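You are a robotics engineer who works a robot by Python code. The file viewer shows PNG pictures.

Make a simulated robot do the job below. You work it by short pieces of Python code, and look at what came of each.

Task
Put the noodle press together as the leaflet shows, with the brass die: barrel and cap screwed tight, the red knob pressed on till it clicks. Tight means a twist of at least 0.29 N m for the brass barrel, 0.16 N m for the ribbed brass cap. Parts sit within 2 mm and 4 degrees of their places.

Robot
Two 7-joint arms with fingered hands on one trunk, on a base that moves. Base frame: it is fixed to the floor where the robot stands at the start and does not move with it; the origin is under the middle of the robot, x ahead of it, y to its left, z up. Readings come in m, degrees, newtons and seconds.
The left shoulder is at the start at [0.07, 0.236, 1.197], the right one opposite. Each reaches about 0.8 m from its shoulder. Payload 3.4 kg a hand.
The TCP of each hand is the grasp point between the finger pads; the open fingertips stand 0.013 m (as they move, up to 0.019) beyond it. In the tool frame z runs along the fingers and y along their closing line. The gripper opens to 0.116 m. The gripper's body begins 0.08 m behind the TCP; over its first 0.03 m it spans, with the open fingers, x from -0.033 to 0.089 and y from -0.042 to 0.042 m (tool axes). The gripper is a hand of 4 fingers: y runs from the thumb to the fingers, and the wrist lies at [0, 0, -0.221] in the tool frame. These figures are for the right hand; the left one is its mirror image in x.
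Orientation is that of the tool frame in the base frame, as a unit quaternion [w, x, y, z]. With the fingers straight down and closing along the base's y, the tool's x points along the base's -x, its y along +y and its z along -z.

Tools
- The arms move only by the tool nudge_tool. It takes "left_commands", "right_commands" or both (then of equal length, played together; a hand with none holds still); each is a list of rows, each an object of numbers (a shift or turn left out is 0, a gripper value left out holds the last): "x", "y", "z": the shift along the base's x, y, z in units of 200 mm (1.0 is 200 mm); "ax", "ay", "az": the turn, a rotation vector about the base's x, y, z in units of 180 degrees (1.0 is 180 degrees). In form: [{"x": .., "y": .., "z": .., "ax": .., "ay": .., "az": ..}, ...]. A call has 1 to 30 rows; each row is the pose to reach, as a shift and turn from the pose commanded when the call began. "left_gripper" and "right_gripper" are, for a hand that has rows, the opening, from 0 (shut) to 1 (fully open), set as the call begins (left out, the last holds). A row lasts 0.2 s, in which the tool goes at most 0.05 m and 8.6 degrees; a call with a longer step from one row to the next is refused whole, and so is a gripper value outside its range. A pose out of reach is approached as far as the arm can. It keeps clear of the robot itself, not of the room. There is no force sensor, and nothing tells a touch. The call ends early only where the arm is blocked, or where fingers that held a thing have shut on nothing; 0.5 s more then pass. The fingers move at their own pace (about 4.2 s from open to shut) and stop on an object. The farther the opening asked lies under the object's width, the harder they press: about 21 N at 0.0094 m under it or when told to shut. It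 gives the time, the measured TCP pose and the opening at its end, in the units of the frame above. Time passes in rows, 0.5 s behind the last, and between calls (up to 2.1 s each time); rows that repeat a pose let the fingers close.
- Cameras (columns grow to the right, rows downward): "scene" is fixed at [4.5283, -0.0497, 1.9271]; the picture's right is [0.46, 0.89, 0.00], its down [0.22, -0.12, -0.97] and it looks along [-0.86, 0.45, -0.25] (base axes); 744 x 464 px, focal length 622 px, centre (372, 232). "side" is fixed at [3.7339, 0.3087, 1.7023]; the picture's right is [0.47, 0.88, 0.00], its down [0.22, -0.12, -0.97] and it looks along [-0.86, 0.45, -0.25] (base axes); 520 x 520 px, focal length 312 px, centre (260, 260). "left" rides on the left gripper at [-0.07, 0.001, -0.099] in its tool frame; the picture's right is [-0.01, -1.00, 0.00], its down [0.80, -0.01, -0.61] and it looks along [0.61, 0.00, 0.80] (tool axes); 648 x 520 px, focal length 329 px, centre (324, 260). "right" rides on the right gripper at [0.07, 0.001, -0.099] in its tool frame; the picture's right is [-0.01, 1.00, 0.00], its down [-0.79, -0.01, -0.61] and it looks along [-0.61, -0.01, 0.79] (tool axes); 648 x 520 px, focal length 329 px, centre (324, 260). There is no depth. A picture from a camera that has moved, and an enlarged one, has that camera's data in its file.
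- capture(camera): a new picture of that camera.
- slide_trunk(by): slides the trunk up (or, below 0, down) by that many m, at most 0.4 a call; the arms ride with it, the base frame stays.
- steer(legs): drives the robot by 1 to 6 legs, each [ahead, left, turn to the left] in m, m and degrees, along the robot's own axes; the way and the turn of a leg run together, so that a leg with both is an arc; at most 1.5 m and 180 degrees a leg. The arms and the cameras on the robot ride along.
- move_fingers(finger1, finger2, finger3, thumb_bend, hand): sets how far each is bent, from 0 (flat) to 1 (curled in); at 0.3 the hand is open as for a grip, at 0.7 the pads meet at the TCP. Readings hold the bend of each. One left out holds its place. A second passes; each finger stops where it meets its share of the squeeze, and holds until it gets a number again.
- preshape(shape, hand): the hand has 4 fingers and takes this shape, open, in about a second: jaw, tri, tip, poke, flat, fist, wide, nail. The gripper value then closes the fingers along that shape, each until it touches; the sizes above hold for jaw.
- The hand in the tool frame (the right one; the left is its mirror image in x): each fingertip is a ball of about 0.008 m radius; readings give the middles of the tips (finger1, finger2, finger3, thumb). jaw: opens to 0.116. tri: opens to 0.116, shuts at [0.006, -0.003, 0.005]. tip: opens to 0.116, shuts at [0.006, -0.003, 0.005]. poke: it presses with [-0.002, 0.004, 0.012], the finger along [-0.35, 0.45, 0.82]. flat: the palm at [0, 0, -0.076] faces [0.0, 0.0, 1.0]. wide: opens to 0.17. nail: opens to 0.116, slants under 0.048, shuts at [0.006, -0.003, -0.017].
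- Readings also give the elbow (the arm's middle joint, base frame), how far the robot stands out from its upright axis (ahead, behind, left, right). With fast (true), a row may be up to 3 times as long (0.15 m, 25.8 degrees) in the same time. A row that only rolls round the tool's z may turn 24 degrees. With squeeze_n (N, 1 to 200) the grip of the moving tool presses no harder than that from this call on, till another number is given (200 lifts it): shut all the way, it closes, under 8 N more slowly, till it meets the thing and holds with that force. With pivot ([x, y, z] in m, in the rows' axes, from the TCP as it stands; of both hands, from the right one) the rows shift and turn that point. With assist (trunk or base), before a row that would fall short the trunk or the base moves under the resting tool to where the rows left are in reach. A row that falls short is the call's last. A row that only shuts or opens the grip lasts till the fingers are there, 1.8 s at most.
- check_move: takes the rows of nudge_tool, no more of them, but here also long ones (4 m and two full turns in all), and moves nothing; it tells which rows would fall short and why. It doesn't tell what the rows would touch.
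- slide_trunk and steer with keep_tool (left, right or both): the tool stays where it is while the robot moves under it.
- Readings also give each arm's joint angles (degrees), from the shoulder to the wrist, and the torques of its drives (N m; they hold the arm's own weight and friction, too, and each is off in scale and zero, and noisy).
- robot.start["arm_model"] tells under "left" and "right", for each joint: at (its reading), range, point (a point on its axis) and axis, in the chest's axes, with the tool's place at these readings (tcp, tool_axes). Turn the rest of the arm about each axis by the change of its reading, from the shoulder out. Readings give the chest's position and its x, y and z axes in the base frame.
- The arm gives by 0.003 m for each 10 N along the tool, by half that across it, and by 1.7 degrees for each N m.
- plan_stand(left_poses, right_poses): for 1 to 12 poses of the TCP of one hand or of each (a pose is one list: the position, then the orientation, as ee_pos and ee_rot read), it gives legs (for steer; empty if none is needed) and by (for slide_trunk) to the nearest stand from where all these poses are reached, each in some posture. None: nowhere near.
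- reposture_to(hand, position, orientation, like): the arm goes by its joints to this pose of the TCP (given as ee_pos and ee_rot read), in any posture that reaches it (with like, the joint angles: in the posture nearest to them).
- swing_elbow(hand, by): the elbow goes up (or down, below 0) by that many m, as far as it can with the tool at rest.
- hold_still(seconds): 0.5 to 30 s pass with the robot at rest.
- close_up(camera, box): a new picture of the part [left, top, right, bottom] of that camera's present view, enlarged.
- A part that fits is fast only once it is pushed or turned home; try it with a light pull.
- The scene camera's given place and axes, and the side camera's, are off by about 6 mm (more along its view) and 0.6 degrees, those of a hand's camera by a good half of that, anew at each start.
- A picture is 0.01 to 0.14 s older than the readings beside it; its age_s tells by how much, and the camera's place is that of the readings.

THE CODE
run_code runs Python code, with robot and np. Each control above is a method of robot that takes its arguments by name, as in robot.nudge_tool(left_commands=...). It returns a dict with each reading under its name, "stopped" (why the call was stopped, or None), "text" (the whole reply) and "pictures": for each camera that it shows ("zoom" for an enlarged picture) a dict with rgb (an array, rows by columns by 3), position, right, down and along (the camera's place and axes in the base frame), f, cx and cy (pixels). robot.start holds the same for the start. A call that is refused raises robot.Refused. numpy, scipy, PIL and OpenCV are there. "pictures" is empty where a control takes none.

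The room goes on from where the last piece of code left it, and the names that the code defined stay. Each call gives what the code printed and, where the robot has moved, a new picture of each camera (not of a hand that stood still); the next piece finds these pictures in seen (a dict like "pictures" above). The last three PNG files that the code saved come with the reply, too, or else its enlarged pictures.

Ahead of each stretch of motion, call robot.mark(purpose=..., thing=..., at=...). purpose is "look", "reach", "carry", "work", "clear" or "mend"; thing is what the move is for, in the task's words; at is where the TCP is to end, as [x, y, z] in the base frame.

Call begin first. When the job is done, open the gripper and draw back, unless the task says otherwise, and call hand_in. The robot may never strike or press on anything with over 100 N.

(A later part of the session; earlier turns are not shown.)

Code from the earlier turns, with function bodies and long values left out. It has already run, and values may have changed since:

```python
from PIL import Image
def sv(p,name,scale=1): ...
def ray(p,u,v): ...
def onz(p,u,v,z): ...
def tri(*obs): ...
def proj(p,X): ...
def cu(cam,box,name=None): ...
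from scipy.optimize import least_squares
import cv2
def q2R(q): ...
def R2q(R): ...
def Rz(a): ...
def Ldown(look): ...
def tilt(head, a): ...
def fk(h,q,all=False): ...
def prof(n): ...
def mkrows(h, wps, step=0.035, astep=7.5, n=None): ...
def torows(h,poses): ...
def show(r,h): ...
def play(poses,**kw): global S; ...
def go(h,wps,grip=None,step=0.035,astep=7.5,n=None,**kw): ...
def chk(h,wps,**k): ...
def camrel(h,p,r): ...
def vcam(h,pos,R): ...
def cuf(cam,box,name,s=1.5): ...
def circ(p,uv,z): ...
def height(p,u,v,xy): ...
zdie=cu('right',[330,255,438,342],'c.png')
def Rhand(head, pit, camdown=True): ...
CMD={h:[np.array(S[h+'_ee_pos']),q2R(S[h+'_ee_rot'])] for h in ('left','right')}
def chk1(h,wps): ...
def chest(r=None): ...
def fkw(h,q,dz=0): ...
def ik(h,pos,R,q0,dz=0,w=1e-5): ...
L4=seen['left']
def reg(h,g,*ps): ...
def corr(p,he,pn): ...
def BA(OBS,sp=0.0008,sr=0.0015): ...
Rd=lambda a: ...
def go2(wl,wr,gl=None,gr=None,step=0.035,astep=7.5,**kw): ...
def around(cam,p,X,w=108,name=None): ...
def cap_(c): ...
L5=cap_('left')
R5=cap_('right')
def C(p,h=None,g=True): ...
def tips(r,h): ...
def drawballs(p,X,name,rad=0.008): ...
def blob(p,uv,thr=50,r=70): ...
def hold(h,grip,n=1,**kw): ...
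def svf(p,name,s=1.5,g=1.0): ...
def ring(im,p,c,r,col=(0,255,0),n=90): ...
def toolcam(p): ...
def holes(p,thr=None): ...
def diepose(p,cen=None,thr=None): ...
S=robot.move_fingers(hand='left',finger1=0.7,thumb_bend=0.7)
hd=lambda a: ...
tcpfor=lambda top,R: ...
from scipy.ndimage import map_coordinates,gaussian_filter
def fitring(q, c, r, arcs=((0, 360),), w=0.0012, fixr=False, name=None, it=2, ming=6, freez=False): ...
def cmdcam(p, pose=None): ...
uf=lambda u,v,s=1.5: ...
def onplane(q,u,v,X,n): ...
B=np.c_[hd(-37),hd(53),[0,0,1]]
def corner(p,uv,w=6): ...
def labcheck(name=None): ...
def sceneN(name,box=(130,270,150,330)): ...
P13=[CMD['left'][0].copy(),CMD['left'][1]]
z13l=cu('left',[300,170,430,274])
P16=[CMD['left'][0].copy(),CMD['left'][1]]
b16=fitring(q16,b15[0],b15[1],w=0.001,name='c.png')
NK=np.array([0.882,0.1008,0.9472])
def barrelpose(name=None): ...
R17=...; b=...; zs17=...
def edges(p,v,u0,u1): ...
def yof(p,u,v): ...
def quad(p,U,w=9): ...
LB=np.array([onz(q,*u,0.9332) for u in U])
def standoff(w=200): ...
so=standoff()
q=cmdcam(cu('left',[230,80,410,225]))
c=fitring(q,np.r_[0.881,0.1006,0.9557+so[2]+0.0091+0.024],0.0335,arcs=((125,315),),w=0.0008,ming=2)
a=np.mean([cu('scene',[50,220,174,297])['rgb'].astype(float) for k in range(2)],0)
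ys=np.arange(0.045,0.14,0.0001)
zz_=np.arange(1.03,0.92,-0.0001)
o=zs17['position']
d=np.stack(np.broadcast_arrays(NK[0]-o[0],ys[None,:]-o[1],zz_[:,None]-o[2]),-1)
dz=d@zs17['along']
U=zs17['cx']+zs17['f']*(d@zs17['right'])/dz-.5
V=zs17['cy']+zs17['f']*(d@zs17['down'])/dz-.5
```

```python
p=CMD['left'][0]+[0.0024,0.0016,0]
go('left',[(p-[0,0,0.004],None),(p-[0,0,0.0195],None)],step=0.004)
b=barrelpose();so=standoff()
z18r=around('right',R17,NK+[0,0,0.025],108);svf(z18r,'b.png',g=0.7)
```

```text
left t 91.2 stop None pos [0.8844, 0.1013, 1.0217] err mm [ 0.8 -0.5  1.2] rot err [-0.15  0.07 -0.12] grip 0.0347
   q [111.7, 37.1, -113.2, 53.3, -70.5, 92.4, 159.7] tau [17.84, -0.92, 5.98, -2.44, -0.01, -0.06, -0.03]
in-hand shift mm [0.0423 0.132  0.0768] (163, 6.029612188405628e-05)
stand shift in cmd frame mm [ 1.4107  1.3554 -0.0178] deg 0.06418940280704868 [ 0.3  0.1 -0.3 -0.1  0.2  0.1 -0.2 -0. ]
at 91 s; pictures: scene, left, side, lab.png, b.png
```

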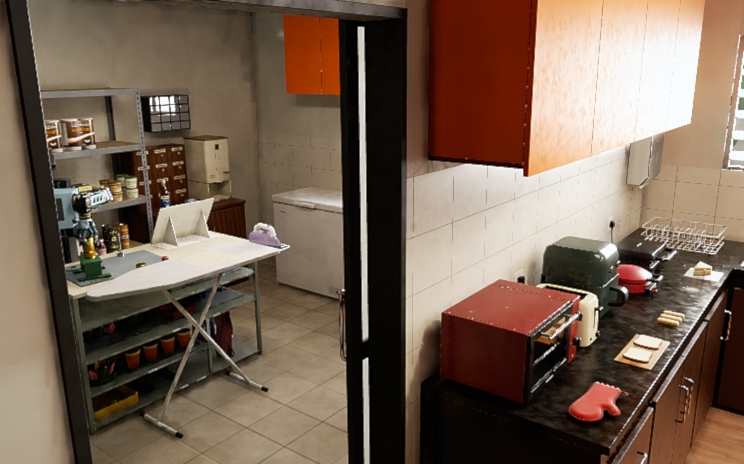

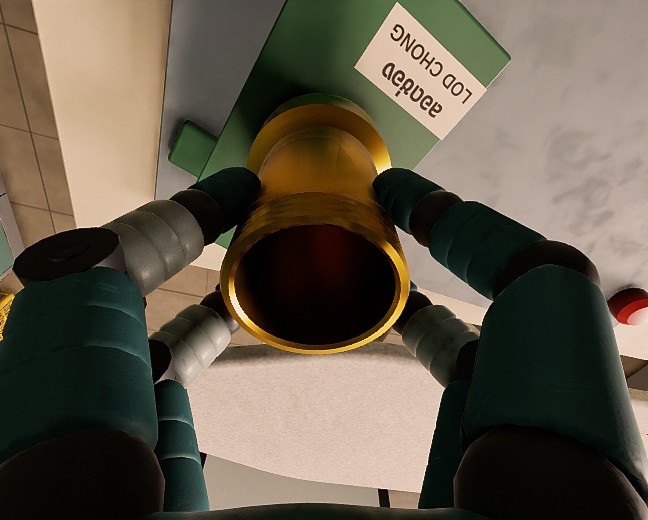

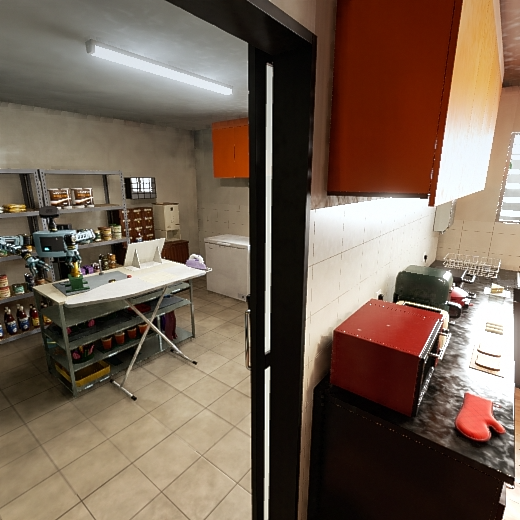

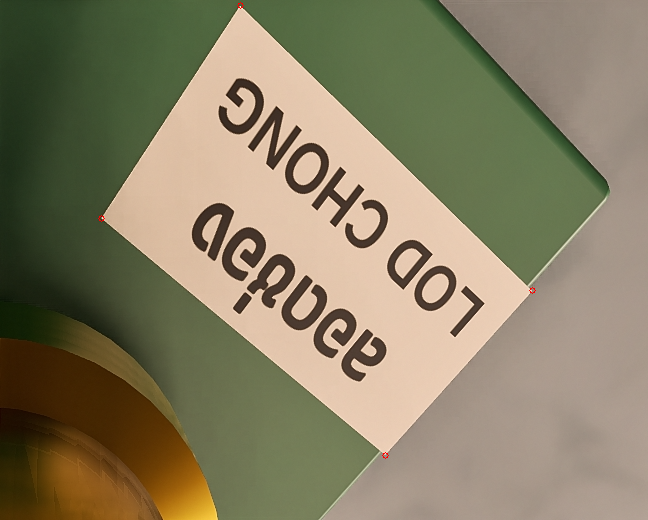

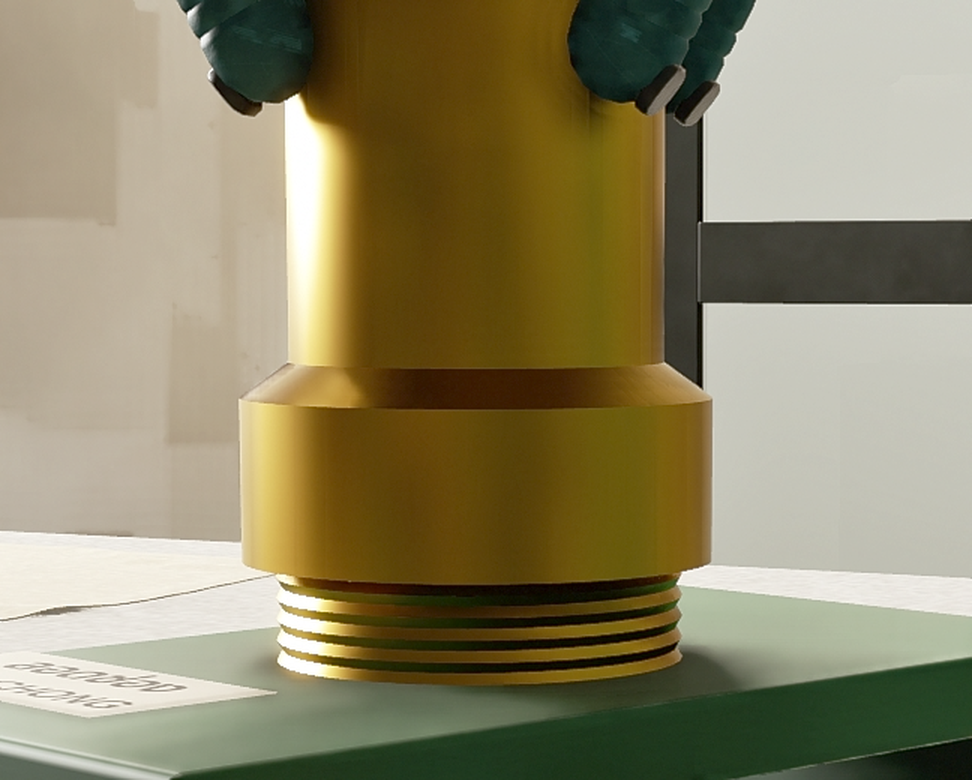

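```python
p=CMD['left'][0]+[0.0006,0,0]
for dz in (0.005,0.008,0.011):
    go('left',[(p-[0,0,dz],None)],step=0.003)
    so=standoff();b=barrelpose()
    if S['left_joint torques'][0]<14.5 or so[2]<-0.001 or b[0][2]-b16[0][2]>0.0007: break
z19r=around('right',R17,NK+[0,0,0.025],108);svf(z19r,'b.png',g=0.7)
```

```text
left t 91.9 stop None pos [0.8843, 0.1016, 1.018] err mm [ 0.1 -0.2  2.5] rot err [-0.22 -0.08 -0.12] grip 0.0347
   q [111.3, 37.2, -113.3, 53.4, -70.6, 91.9, 159.8] tau [14.9, -1.64, 5.42, -2.1, 0.23, -0.01, -0.08]
stand shift in cmd frame mm [-0.6329  0.9353 -1.5115] deg -0.3141966968681316 [ 1.5 -2.2 -0.9  2.5  3.2 -3.5 -4.   3.2]
in-hand shift mm [ 0.1342  0.0248 -0.0113] (163, 3.9393565681160314e-05)
at 92 s; pictures: scene, left, side, lab.png, b.png
```

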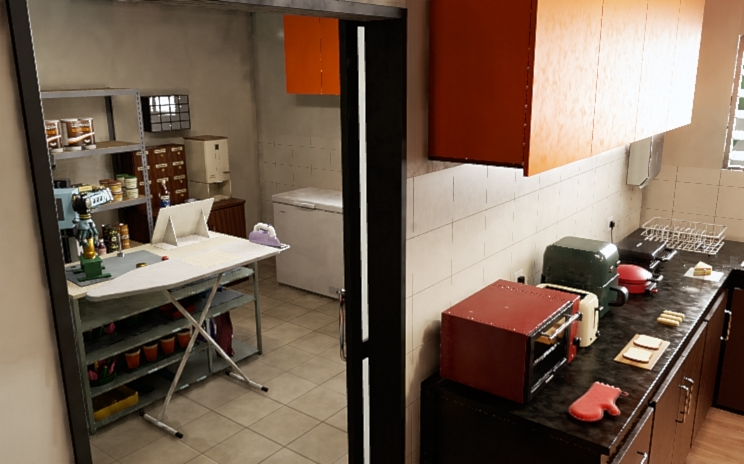

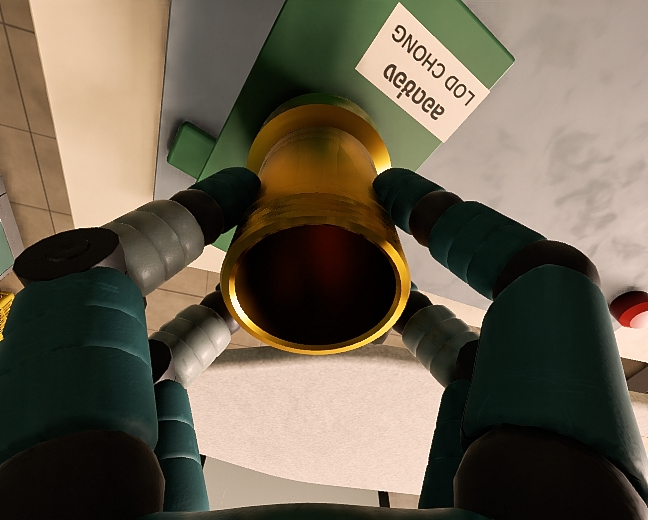

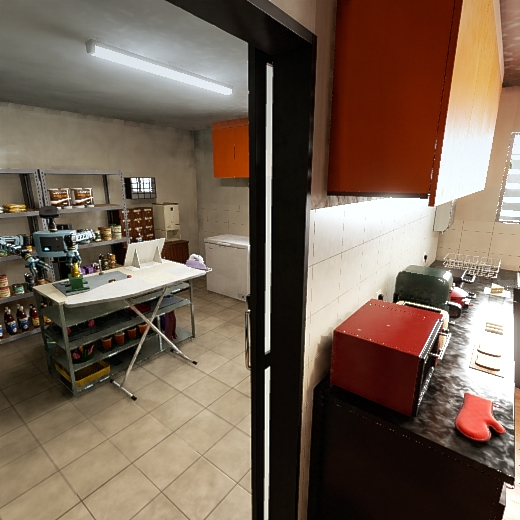

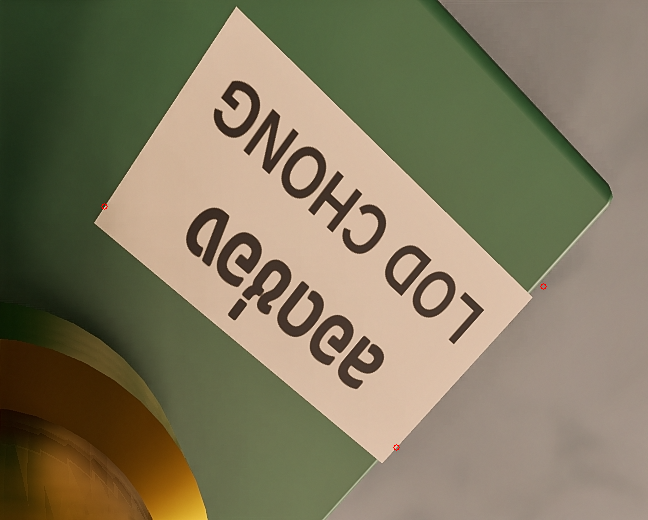

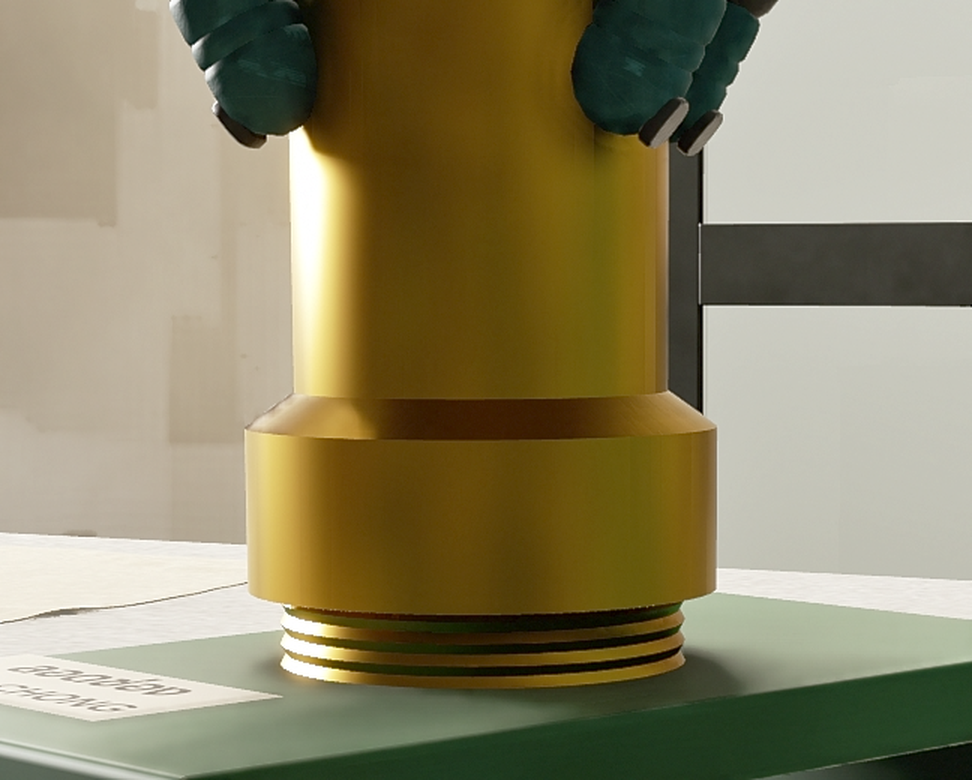

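```python
def twist(h,ang,dz=0,dstep=20,dxy=(0,0),**kw):
    p0,R0=CMD[h];n=max(1,int(np.ceil(abs(ang)/dstep)))
    while np.max(np.diff(np.r_[0,prof(n)]))*abs(ang)>dstep*1.001: n+=1
    return play({h:[(p0+f*np.array([dxy[0],dxy[1],dz]),Rz(f*ang)*R0) for f in prof(n)]},**kw)
robot.mark(purpose='work',thing='brass barrel',at=(CMD['left'][0]-[0,0,0.003]).tolist())
try:
    twist('left',-120,-0.001,dstep=15)
except robot.Refused as e:
    print(e); twist('left',-120,-0.001,dstep=8.5)
b=barrelpose()
z20r=around('right',R17,NK+[0,0,0.025],108);svf(z20r,'b.png',g=0.7)
```

```text
left t 94.5 stop None pos [0.8844, 0.0995, 1.0163] err mm [ 0.2 -2.3  1.8] rot err [ 0.03  0.57 -0.02] grip 0.0347
   q [108.0, 37.6, -106.7, 52.8, -75.3, 94.4, 40.4] tau [14.68, 0.11, 4.35, -2.54, -0.65, 0.33, -0.12]
in-hand shift mm [0.2673 0.1632 0.034 ] (175, 6.350055673791377e-05)
at 95 s; pictures: scene, left, side, b.png
```

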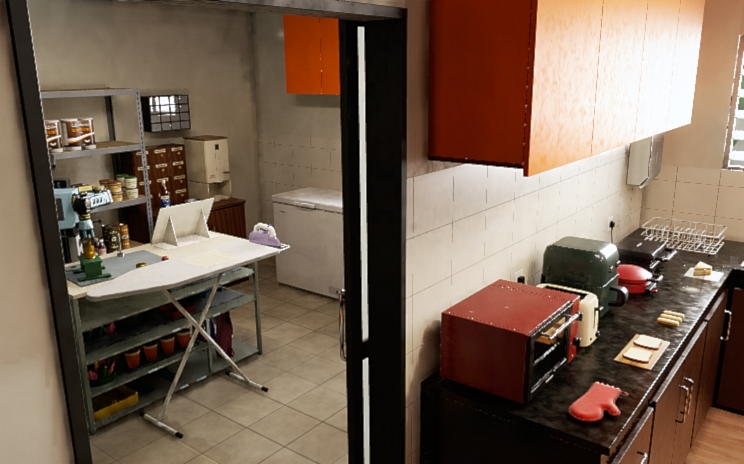

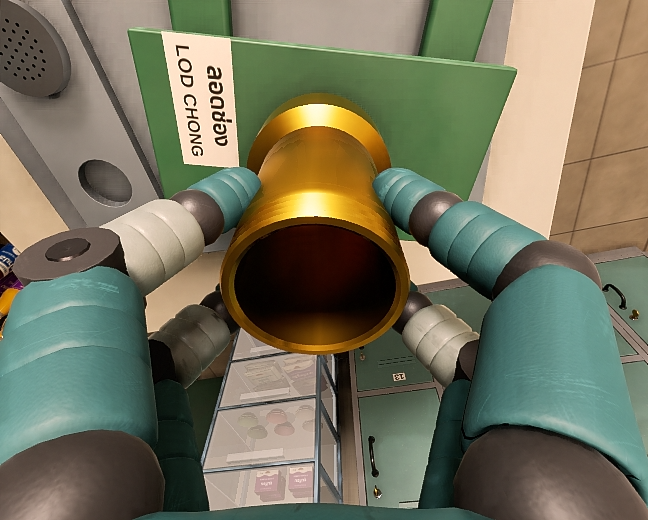

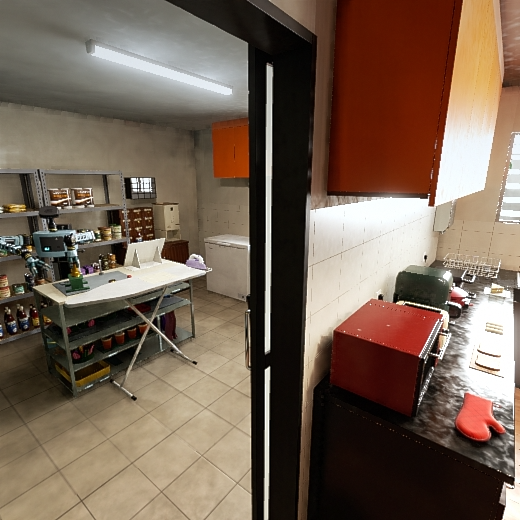

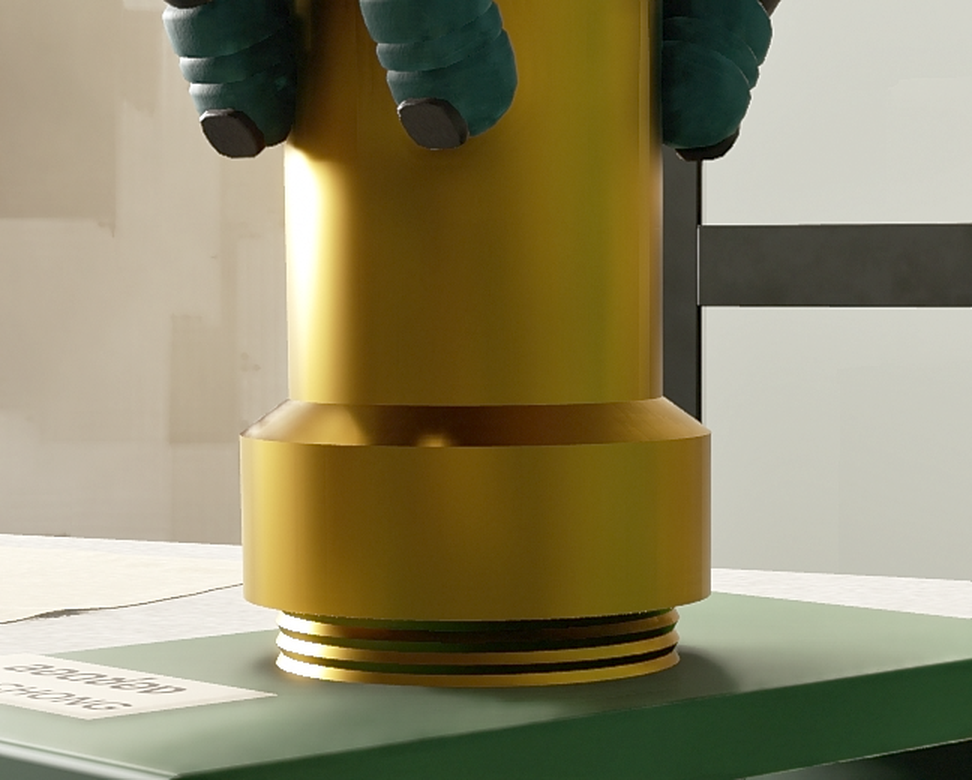

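```python
zf=cu('right',[310,130,418,217]);svf(zf,'a.png',g=0.6)
for z in (0.845,0.848):
    print([onz(C(L5),*uv,z) for uv in ((315,303),(318,341),(384,319))],[onz(C(L4),*uv,z) for uv in ((315,214),(316,243),(360,225))])
print(tri((C(L5),384,319),(C(L4),360,225),(C(zdie),272,456)))
print(tri((C(L5),318,340),(C(L4),316,243),(C(zdie),145,496),(C(R5),332,168)))
```

```text
[array([0.7924, 0.0092, 0.845 ]), array([0.8287, 0.0109, 0.845 ]), array([0.8067, 0.0539, 0.845 ])] [array([0.7928, 0.0097, 0.845 ]), array([0.8261, 0.0103, 0.845 ]), array([0.8048, 0.0535, 0.845 ])]
[array([0.7895, 0.0093, 0.848 ]), array([0.8251, 0.0109, 0.848 ]), array([0.8035, 0.0531, 0.848 ])] [array([0.7911, 0.0098, 0.848 ]), array([0.8241, 0.0104, 0.848 ]), array([0.803 , 0.0531, 0.848 ])]
(array([0.8022, 0.0535, 0.8494]), [0.000716205300595583, 0.0005480871761366468, 0.0012597235143986816])
(array([0.8235, 0.0112, 0.8484]), [0.0002460645115872753, 0.000828715832220511, 0.0013066551314454217, 0.0010500799067651653])
at 95 s; pictures: a.png
```

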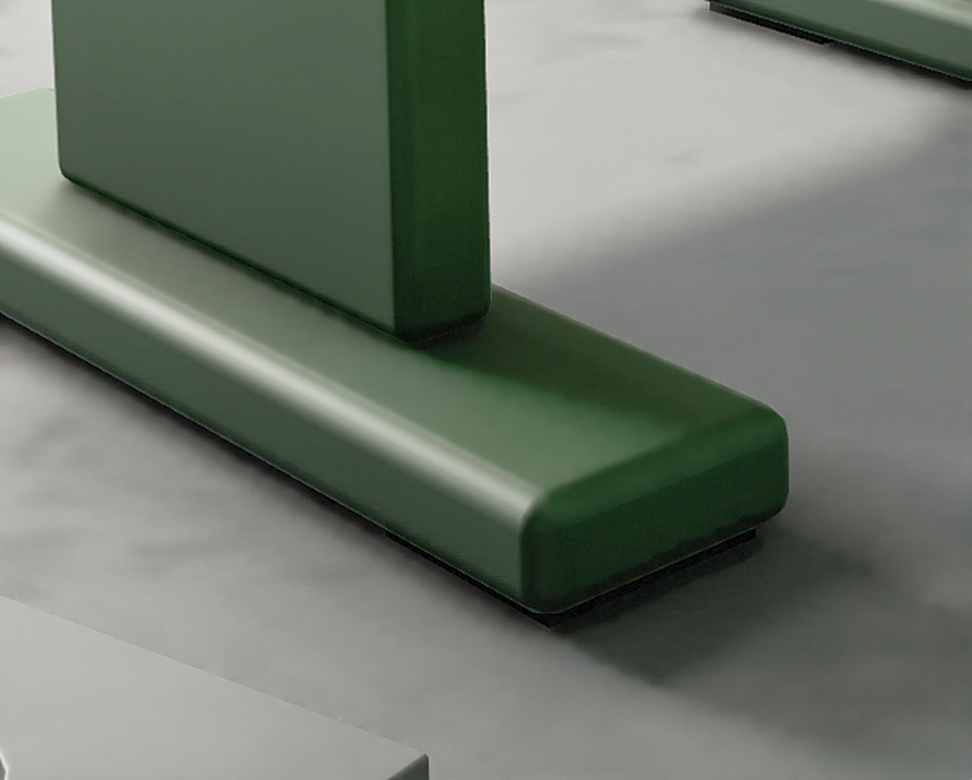

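```python
Rh=Rhand(40,32)
ph=np.array([0.812,0.066,0.9332+0.008])-Rh.apply([0.019,0,0.005]);print(ph)
W=[([0.775,-0.01,0.98],Rhand(43,35)),(ph+[-0.003,-0.004,0.014],Rh),(ph+[0,0,0.003],Rh)]
r=chk1('right',W+[(ph-[0,0,0.005],Rh)])
if r['text'].startswith('every'):
    robot.mark(purpose='reach',thing='noodle press stand',at=ph.tolist())
    go('right',W,step=0.016,grip=0.014/0.116)
    print(S['right_fingertips'])
    R21=cap_('right');svf(around('right',R21,ph+[0,0,-0.01],220),'b.png',g=0.6)
```

```text
[0.8165 0.0697 0.96  ]
every row is in reach
right fingertips at the last pose, as now bent (base frame): [[0.768, 0.116, 0.937], [0.784, 0.129, 0.969], [0.869, 0.028, 0.969], [0.853, 0.015, 0.937]]
right t 99.3 stop None pos [0.8155, 0.0682, 0.962] err mm [-1.  -1.5 -1. ] rot err [0.01 0.18 0.17] grip 0.0145
   q [92.2, -12.5, -105.7, 63.6, -119.3, 24.7, 135.5] tau [12.84, 0.5, 5.8, -1.25, -0.34, -0.44, 0.07]
[[0.0189, 0.0143, 0.0047], [-0.0187, 0.0159, 0.0038], [-0.0188, -0.0149, 0.0038], [0.0185, -0.015, 0.0048]]
at 99 s; pictures: scene, right, side, b.png
```

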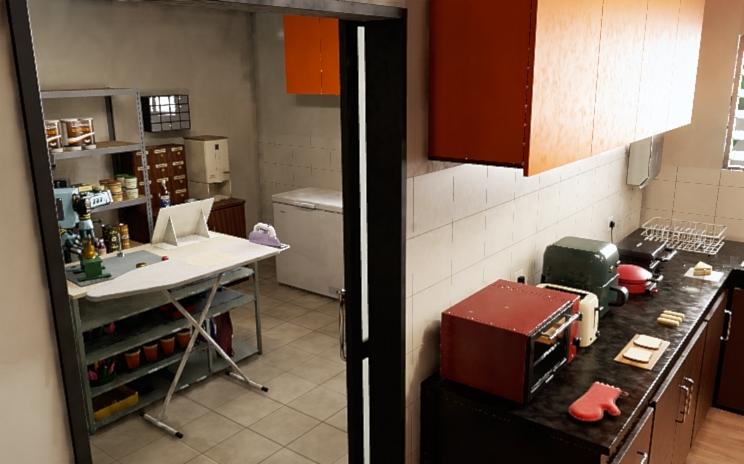

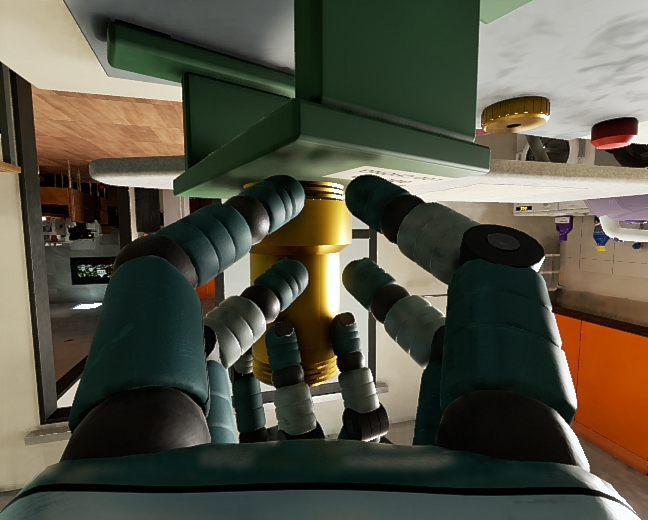

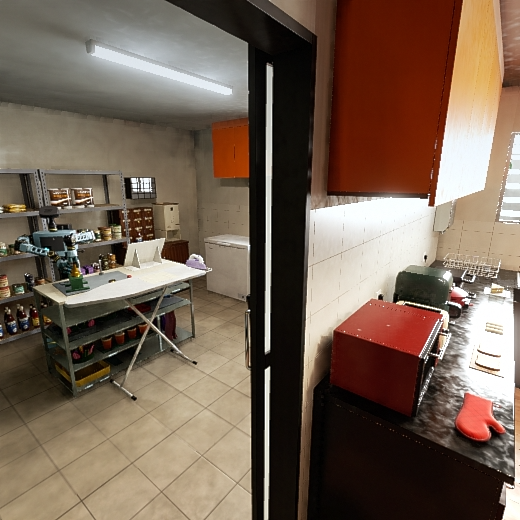

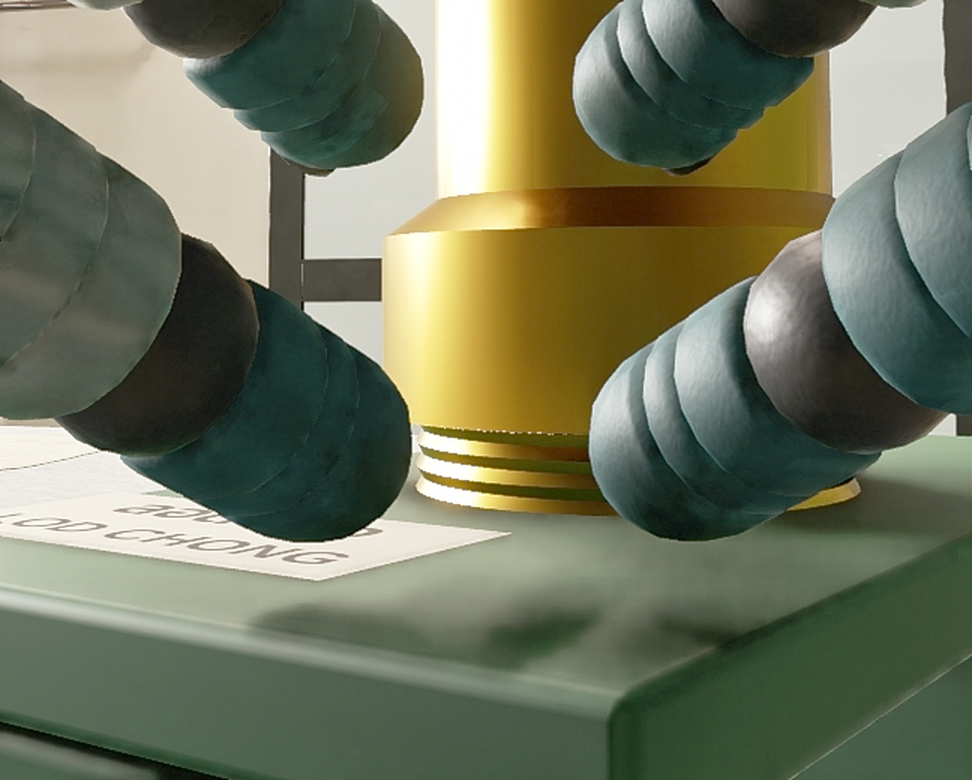

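```python
robot.mark(purpose='work',thing='noodle press stand',at=(CMD['right'][0]+0.003*hd(40)-[0,0,0.01]).tolist())
tr0=np.array(S['right_joint torques'])
go('right',[(CMD['right'][0]+0.003*hd(40)-[0,0,0.004],None),(CMD['right'][0]+0.003*hd(40)-[0,0,0.0095],None)],step=0.003)
def force(h,t0):
    q=np.array(S[h+'_joint angles']);J=np.array([(fkw(h,q+0.01*e)[0]-fkw(h,q)[0])/np.radians(0.01) for e in np.eye(7)])
    w=1/np.array([0.5,0.5,0.3,0.2,0.07,0.07,0.04]);return np.linalg.lstsq(J*w[:,None],(np.array(S[h+'_joint torques'])-t0)*w,rcond=None)[0]
print(force('right',tr0),S['right_fingertips'])
svf(around('right',R21,ph+[0,0,-0.01],220),'b.png',g=0.6)
```

```text
right t 100.6 stop None pos [0.816, 0.0707, 0.9591] err mm [-2.8 -1.   5.6] rot err [0.29 0.01 0.27] grip 0.015
   q [91.1, -13.3, -105.7, 62.3, -120.1, 24.2, 135.6] tau [6.37, -0.37, 0.56, -0.15, 0.43, 1.27, -0.09]
[  1.2835   1.3697 -14.1611] [[0.0191, 0.0151, 0.0042], [-0.0187, 0.0159, 0.0038], [-0.0188, -0.0149, 0.0038], [0.0182, -0.0157, 0.0041]]
at 101 s; pictures: scene, right, side, b.png
```

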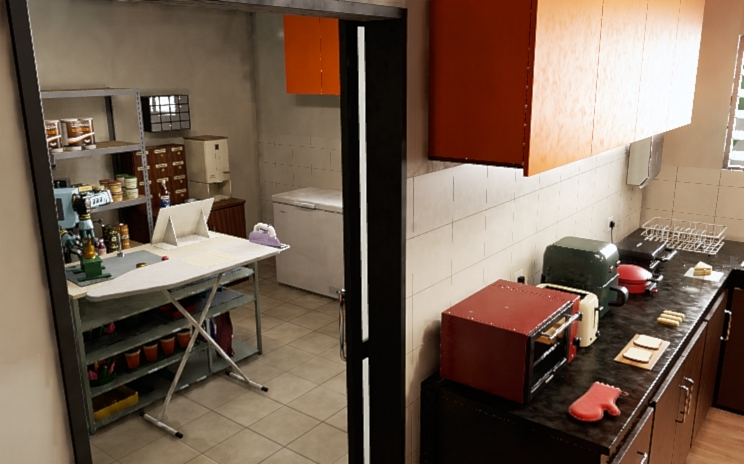

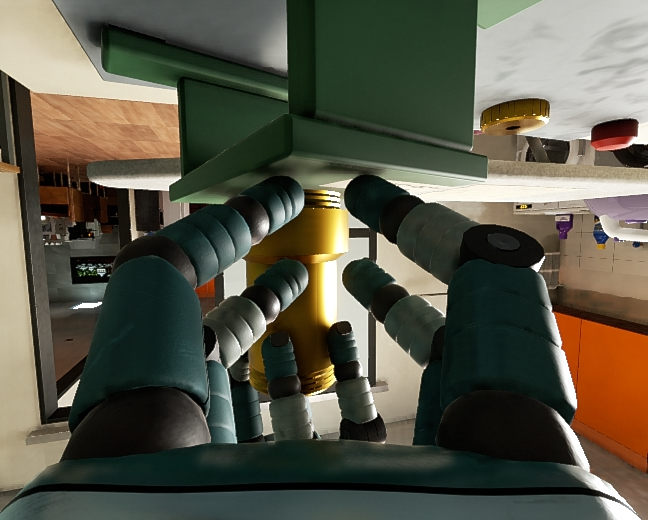

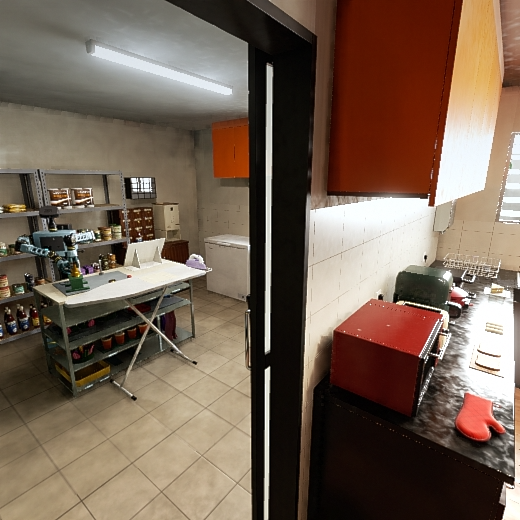

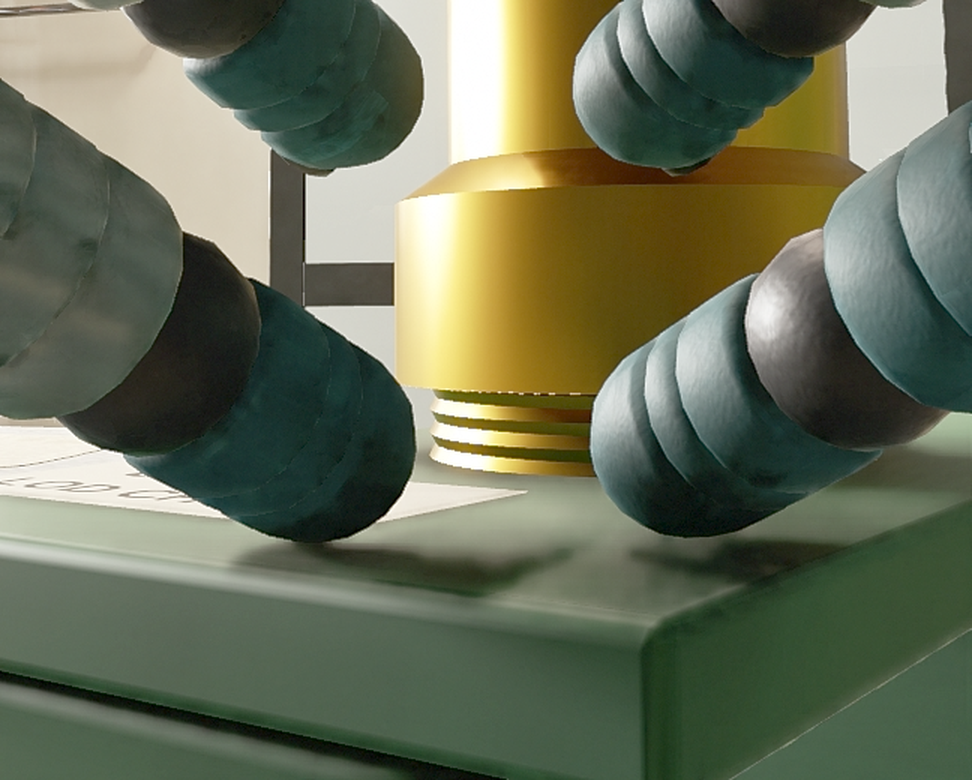

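```python
robot.mark(purpose='work',thing='brass barrel',at=(CMD['left'][0]-[0,0,0.002]).tolist())
show(S,'left');tot=120
for a in (130,72):
    twist('left',-a,-0.003*a/360,dstep=18);tot+=a
    if S['left_joint torques'][6]<-0.25 or S['stopped']: break
print(tot);b=barrelpose()
zg=around('right',R21,ph+[0,0,-0.01],220);svf(zg,'b.png',g=0.6)
```

```text
left t 100.6 stop None pos [0.8843, 0.0996, 1.0163] err mm [ 0.1 -2.2  1.8] rot err [-0.12  0.4  -0.02] grip 0.0347
   q [107.9, 37.4, -106.8, 52.6, -75.2, 94.2, 40.3] tau [14.55, 0.63, 4.02, -2.52, -0.6, 0.83, -0.13]
left t 103.1 stop None pos [0.8817, 0.1006, 1.0158] err mm [-2.5 -1.2  2.4] rot err [ 0.14  0.08 -0.13] grip 0.0347
   q [105.4, 38.2, -101.5, 53.1, -79.4, 95.8, -89.1] tau [15.55, 0.51, 5.36, -1.92, -0.6, -0.49, -0.13]
left t 104.9 stop None pos [0.8832, 0.1022, 1.0154] err mm [-1.   0.4  2.6] rot err [-0.25 -0.06 -0.09] grip 0.0347
   q [103.6, 38.6, -97.5, 53.3, -82.1, 96.8, -160.9] tau [15.58, -1.29, 5.85, -1.35, -0.08, -0.62, -0.13]
322
in-hand shift mm [ 0.0174 -0.167  -0.1012] (154, 3.027868439055975e-05)
at 105 s; pictures: scene, left, side, b.png
```

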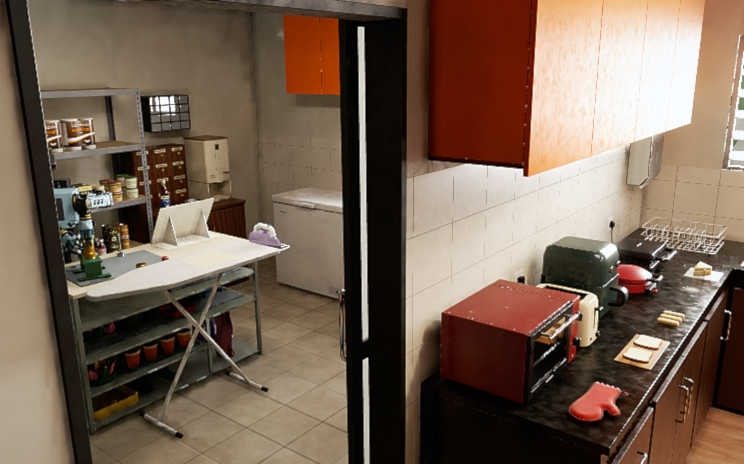

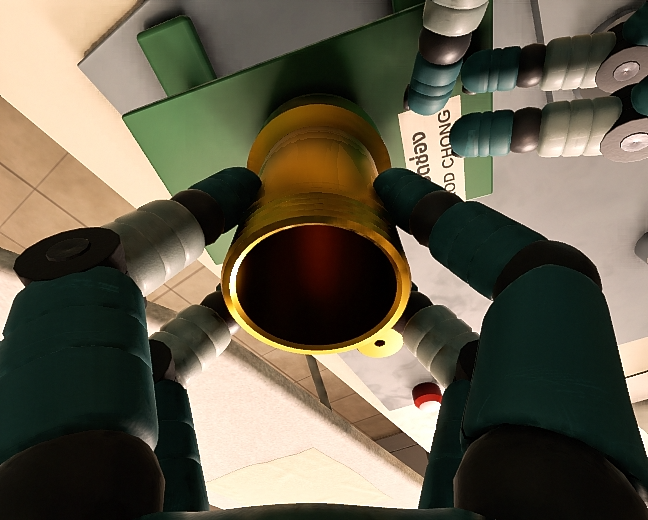

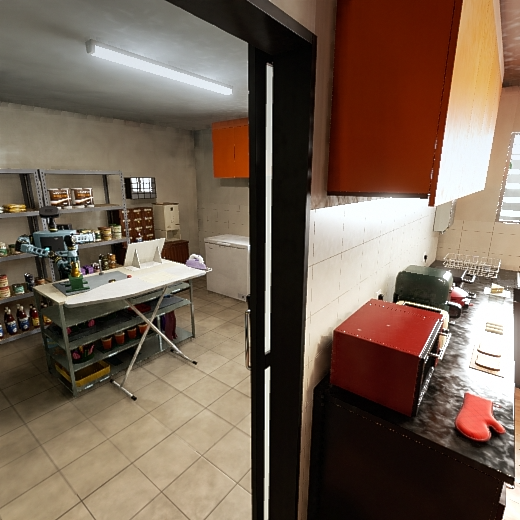

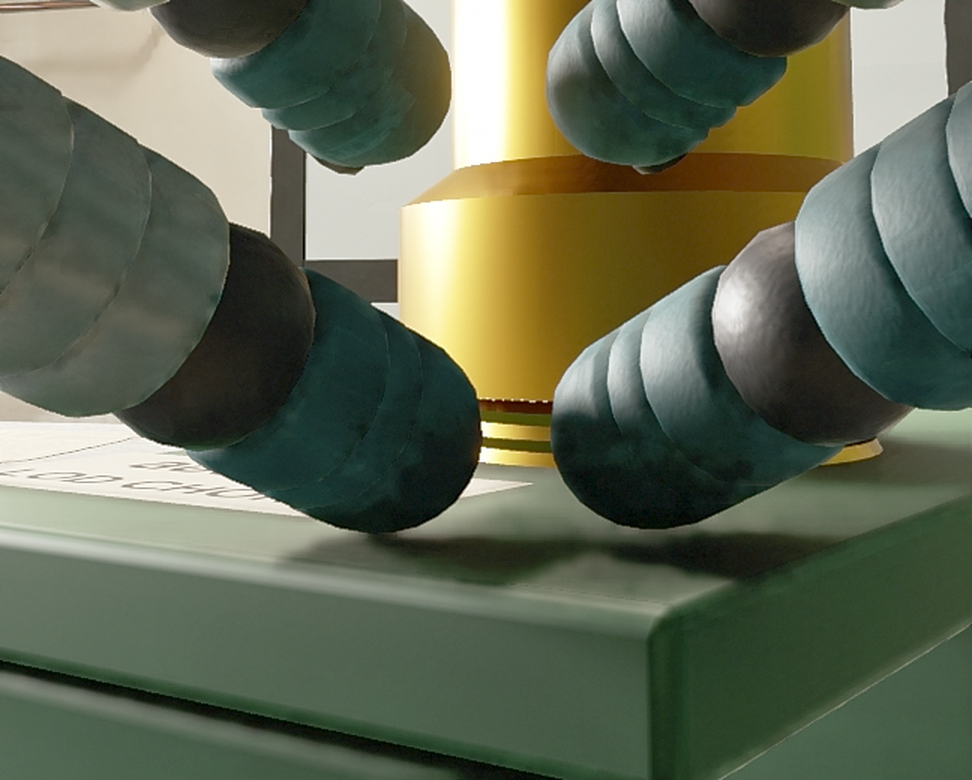

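```python
def regrip(op,back):
    hold('left',op/0.116)
    twist('left',back,0,dstep=23.5)
    hold('left',0)
regrip(0.048,324)
print(S['left_fingertips'],force('right',tr0))
t70=S['left_joint torques'][6]
for a in (45,45,45,45):
    twist('left',-a,-0.0032*a/360,dstep=18);tot+=a
    if S['left_joint torques'][6]<-0.22 or S['stopped']: break
print(tot);b=barrelpose()
zg=around('right',R21,ph+[0,0,-0.01],220);svf(zg,'b.png',g=0.6)
```

```text
left t 106.8 stop None pos [0.8856, 0.1015, 1.0121] err mm [ 1.4 -0.3 -0.7] rot err [-0.32  0.03  0.14] grip 0.0483
   q [103.3, 38.4, -97.6, 52.8, -82.2, 96.6, -160.9] tau [14.09, 0.13, 4.85, -0.82, -0.01, -0.08, -0.02]
left t 110.8 stop None pos [0.8838, 0.1022, 1.0127] err mm [-0.4  0.4 -0.1] rot err [ 0.15 -0.07  0.09] grip 0.0483
   q [111.5, 36.6, -115.1, 53.2, -69.6, 91.0, 161.8] tau [14.42, -0.89, 4.59, -1.85, 0.04, 0.0, -0.03]
left t 112.2 stop None pos [0.8839, 0.1021, 1.0123] err mm [-0.3  0.3 -0.5] rot err [ 0.04 -0.11 -0.06] grip 0.0348
   q [111.5, 36.7, -115.1, 53.3, -69.6, 90.9, 161.8] tau [14.61, -0.76, 4.81, -2.41, -0.05, 0.02, -0.09]
[[-0.0194, 0.0249, 0.005], [0.0192, 0.0236, 0.0033], [0.0191, -0.024, 0.0039], [-0.0188, -0.0234, 0.0045]] [-2.8319 -1.2304 -9.2789]
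left t 113.5 stop None pos [0.8847, 0.1018, 1.0117] err mm [ 0.5  0.  -0.7] rot err [-0.34  0.01 -0.32] grip 0.0351
   q [109.6, 37.4, -111.2, 53.3, -72.2, 91.9, 116.6] tau [15.28, 0.76, 4.71, -3.14, -0.87, 0.03, -0.12]
left t 114.6 stop None pos [0.8838, 0.1, 1.0129] err mm [-0.4 -1.8  0.9] rot err [-0.42  0.19 -0.05] grip 0.0351
   q [108.0, 37.7, -107.7, 52.9, -74.5, 93.1, 72.2] tau [15.92, 0.54, 4.06, -2.7, -1.12, 0.04, -0.12]
left t 115.8 stop None pos [0.8833, 0.0995, 1.0125] err mm [-0.9 -2.3  0.9] rot err [0.   0.16 0.  ] grip 0.0355
   q [107.3, 37.6, -106.6, 52.8, -75.6, 93.7, 27.4] tau [15.21, 1.03, 4.01, -3.34, -1.26, 0.01, -0.12]
left t 117.1 stop None pos [0.8835, 0.1005, 1.0107] err mm [-0.7 -1.3 -0.5] rot err [-0.04  0.11 -0.06] grip 0.035
   q [105.9, 38.1, -103.6, 53.2, -77.8, 94.6, -17.3] tau [15.73, 2.02, 4.74, -3.2, -1.51, -0.63, -0.15]
502
in-hand shift mm [-1.1818 -0.2199 -1.5093] (53, 0.00013662313349028024)
at 117 s; pictures: scene, left, side, b.png
```

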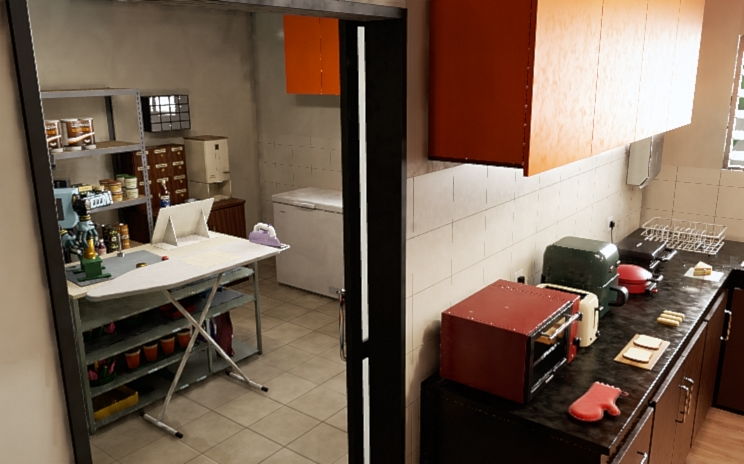

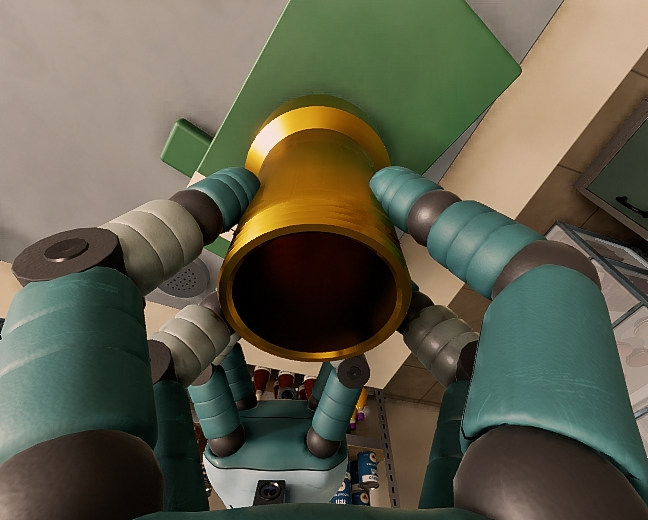

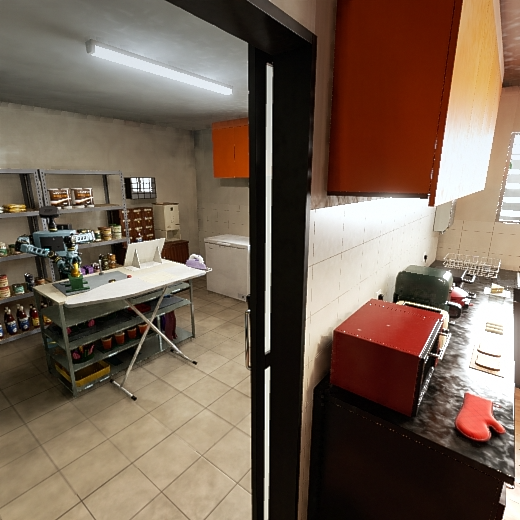

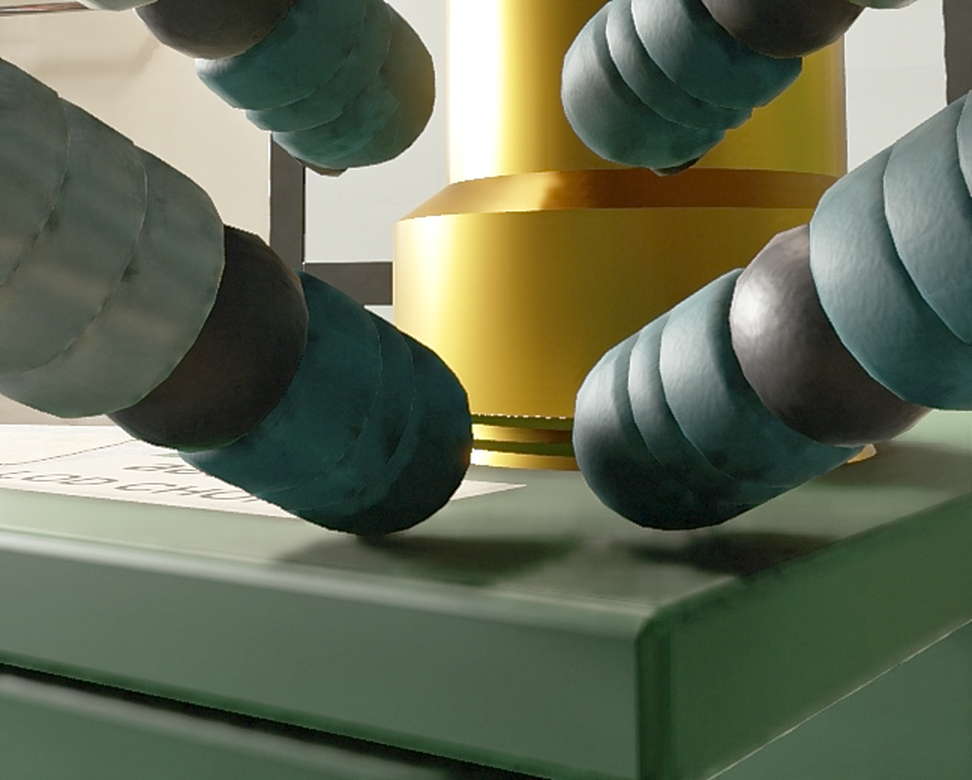

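```python
for i,a in enumerate((48,48,48)):
    twist('left',-a,-0.003*a/360,dstep=18,dxy=(-0.0003,-0.0008) if i==0 else (0,0));tot+=a
    if S['left_joint torques'][6]<-0.22 or S['stopped']: break
print(tot,force('right',tr0))
zg=around('right',R21,ph+[0,0,-0.01],220);svf(zg,'b.png',g=0.6)
```

```text
left t 118.5 stop None pos [0.8825, 0.1021, 1.0098] err mm [-1.4  1.1 -1. ] rot err [ 0.13  0.22 -0.3 ] grip 0.035
   q [105.9, 38.1, -103.6, 53.2, -77.8, 94.8, -65.3] tau [16.32, 0.49, 4.87, -2.32, -0.78, -0.88, -0.11]
left t 119.7 stop None pos [0.8819, 0.1025, 1.0111] err mm [-2.   1.5  0.7] rot err [ 0.21  0.15 -0.1 ] grip 0.035
   q [104.5, 38.1, -100.9, 52.8, -79.9, 95.6, -113.3] tau [16.44, -0.38, 5.92, -2.69, -0.89, -1.34, -0.1]
left t 120.9 stop None pos [0.8833, 0.1028, 1.0099] err mm [-0.6  1.8 -0.1] rot err [-0.09 -0.07 -0.02] grip 0.0347
   q [103.4, 38.8, -98.2, 53.6, -81.8, 96.2, -160.8] tau [15.19, -1.41, 5.85, -1.18, 0.12, -0.39, -0.13]
646 [-1.6056 -0.1766 -9.5378]
at 121 s; pictures: scene, left, side, b.png
```

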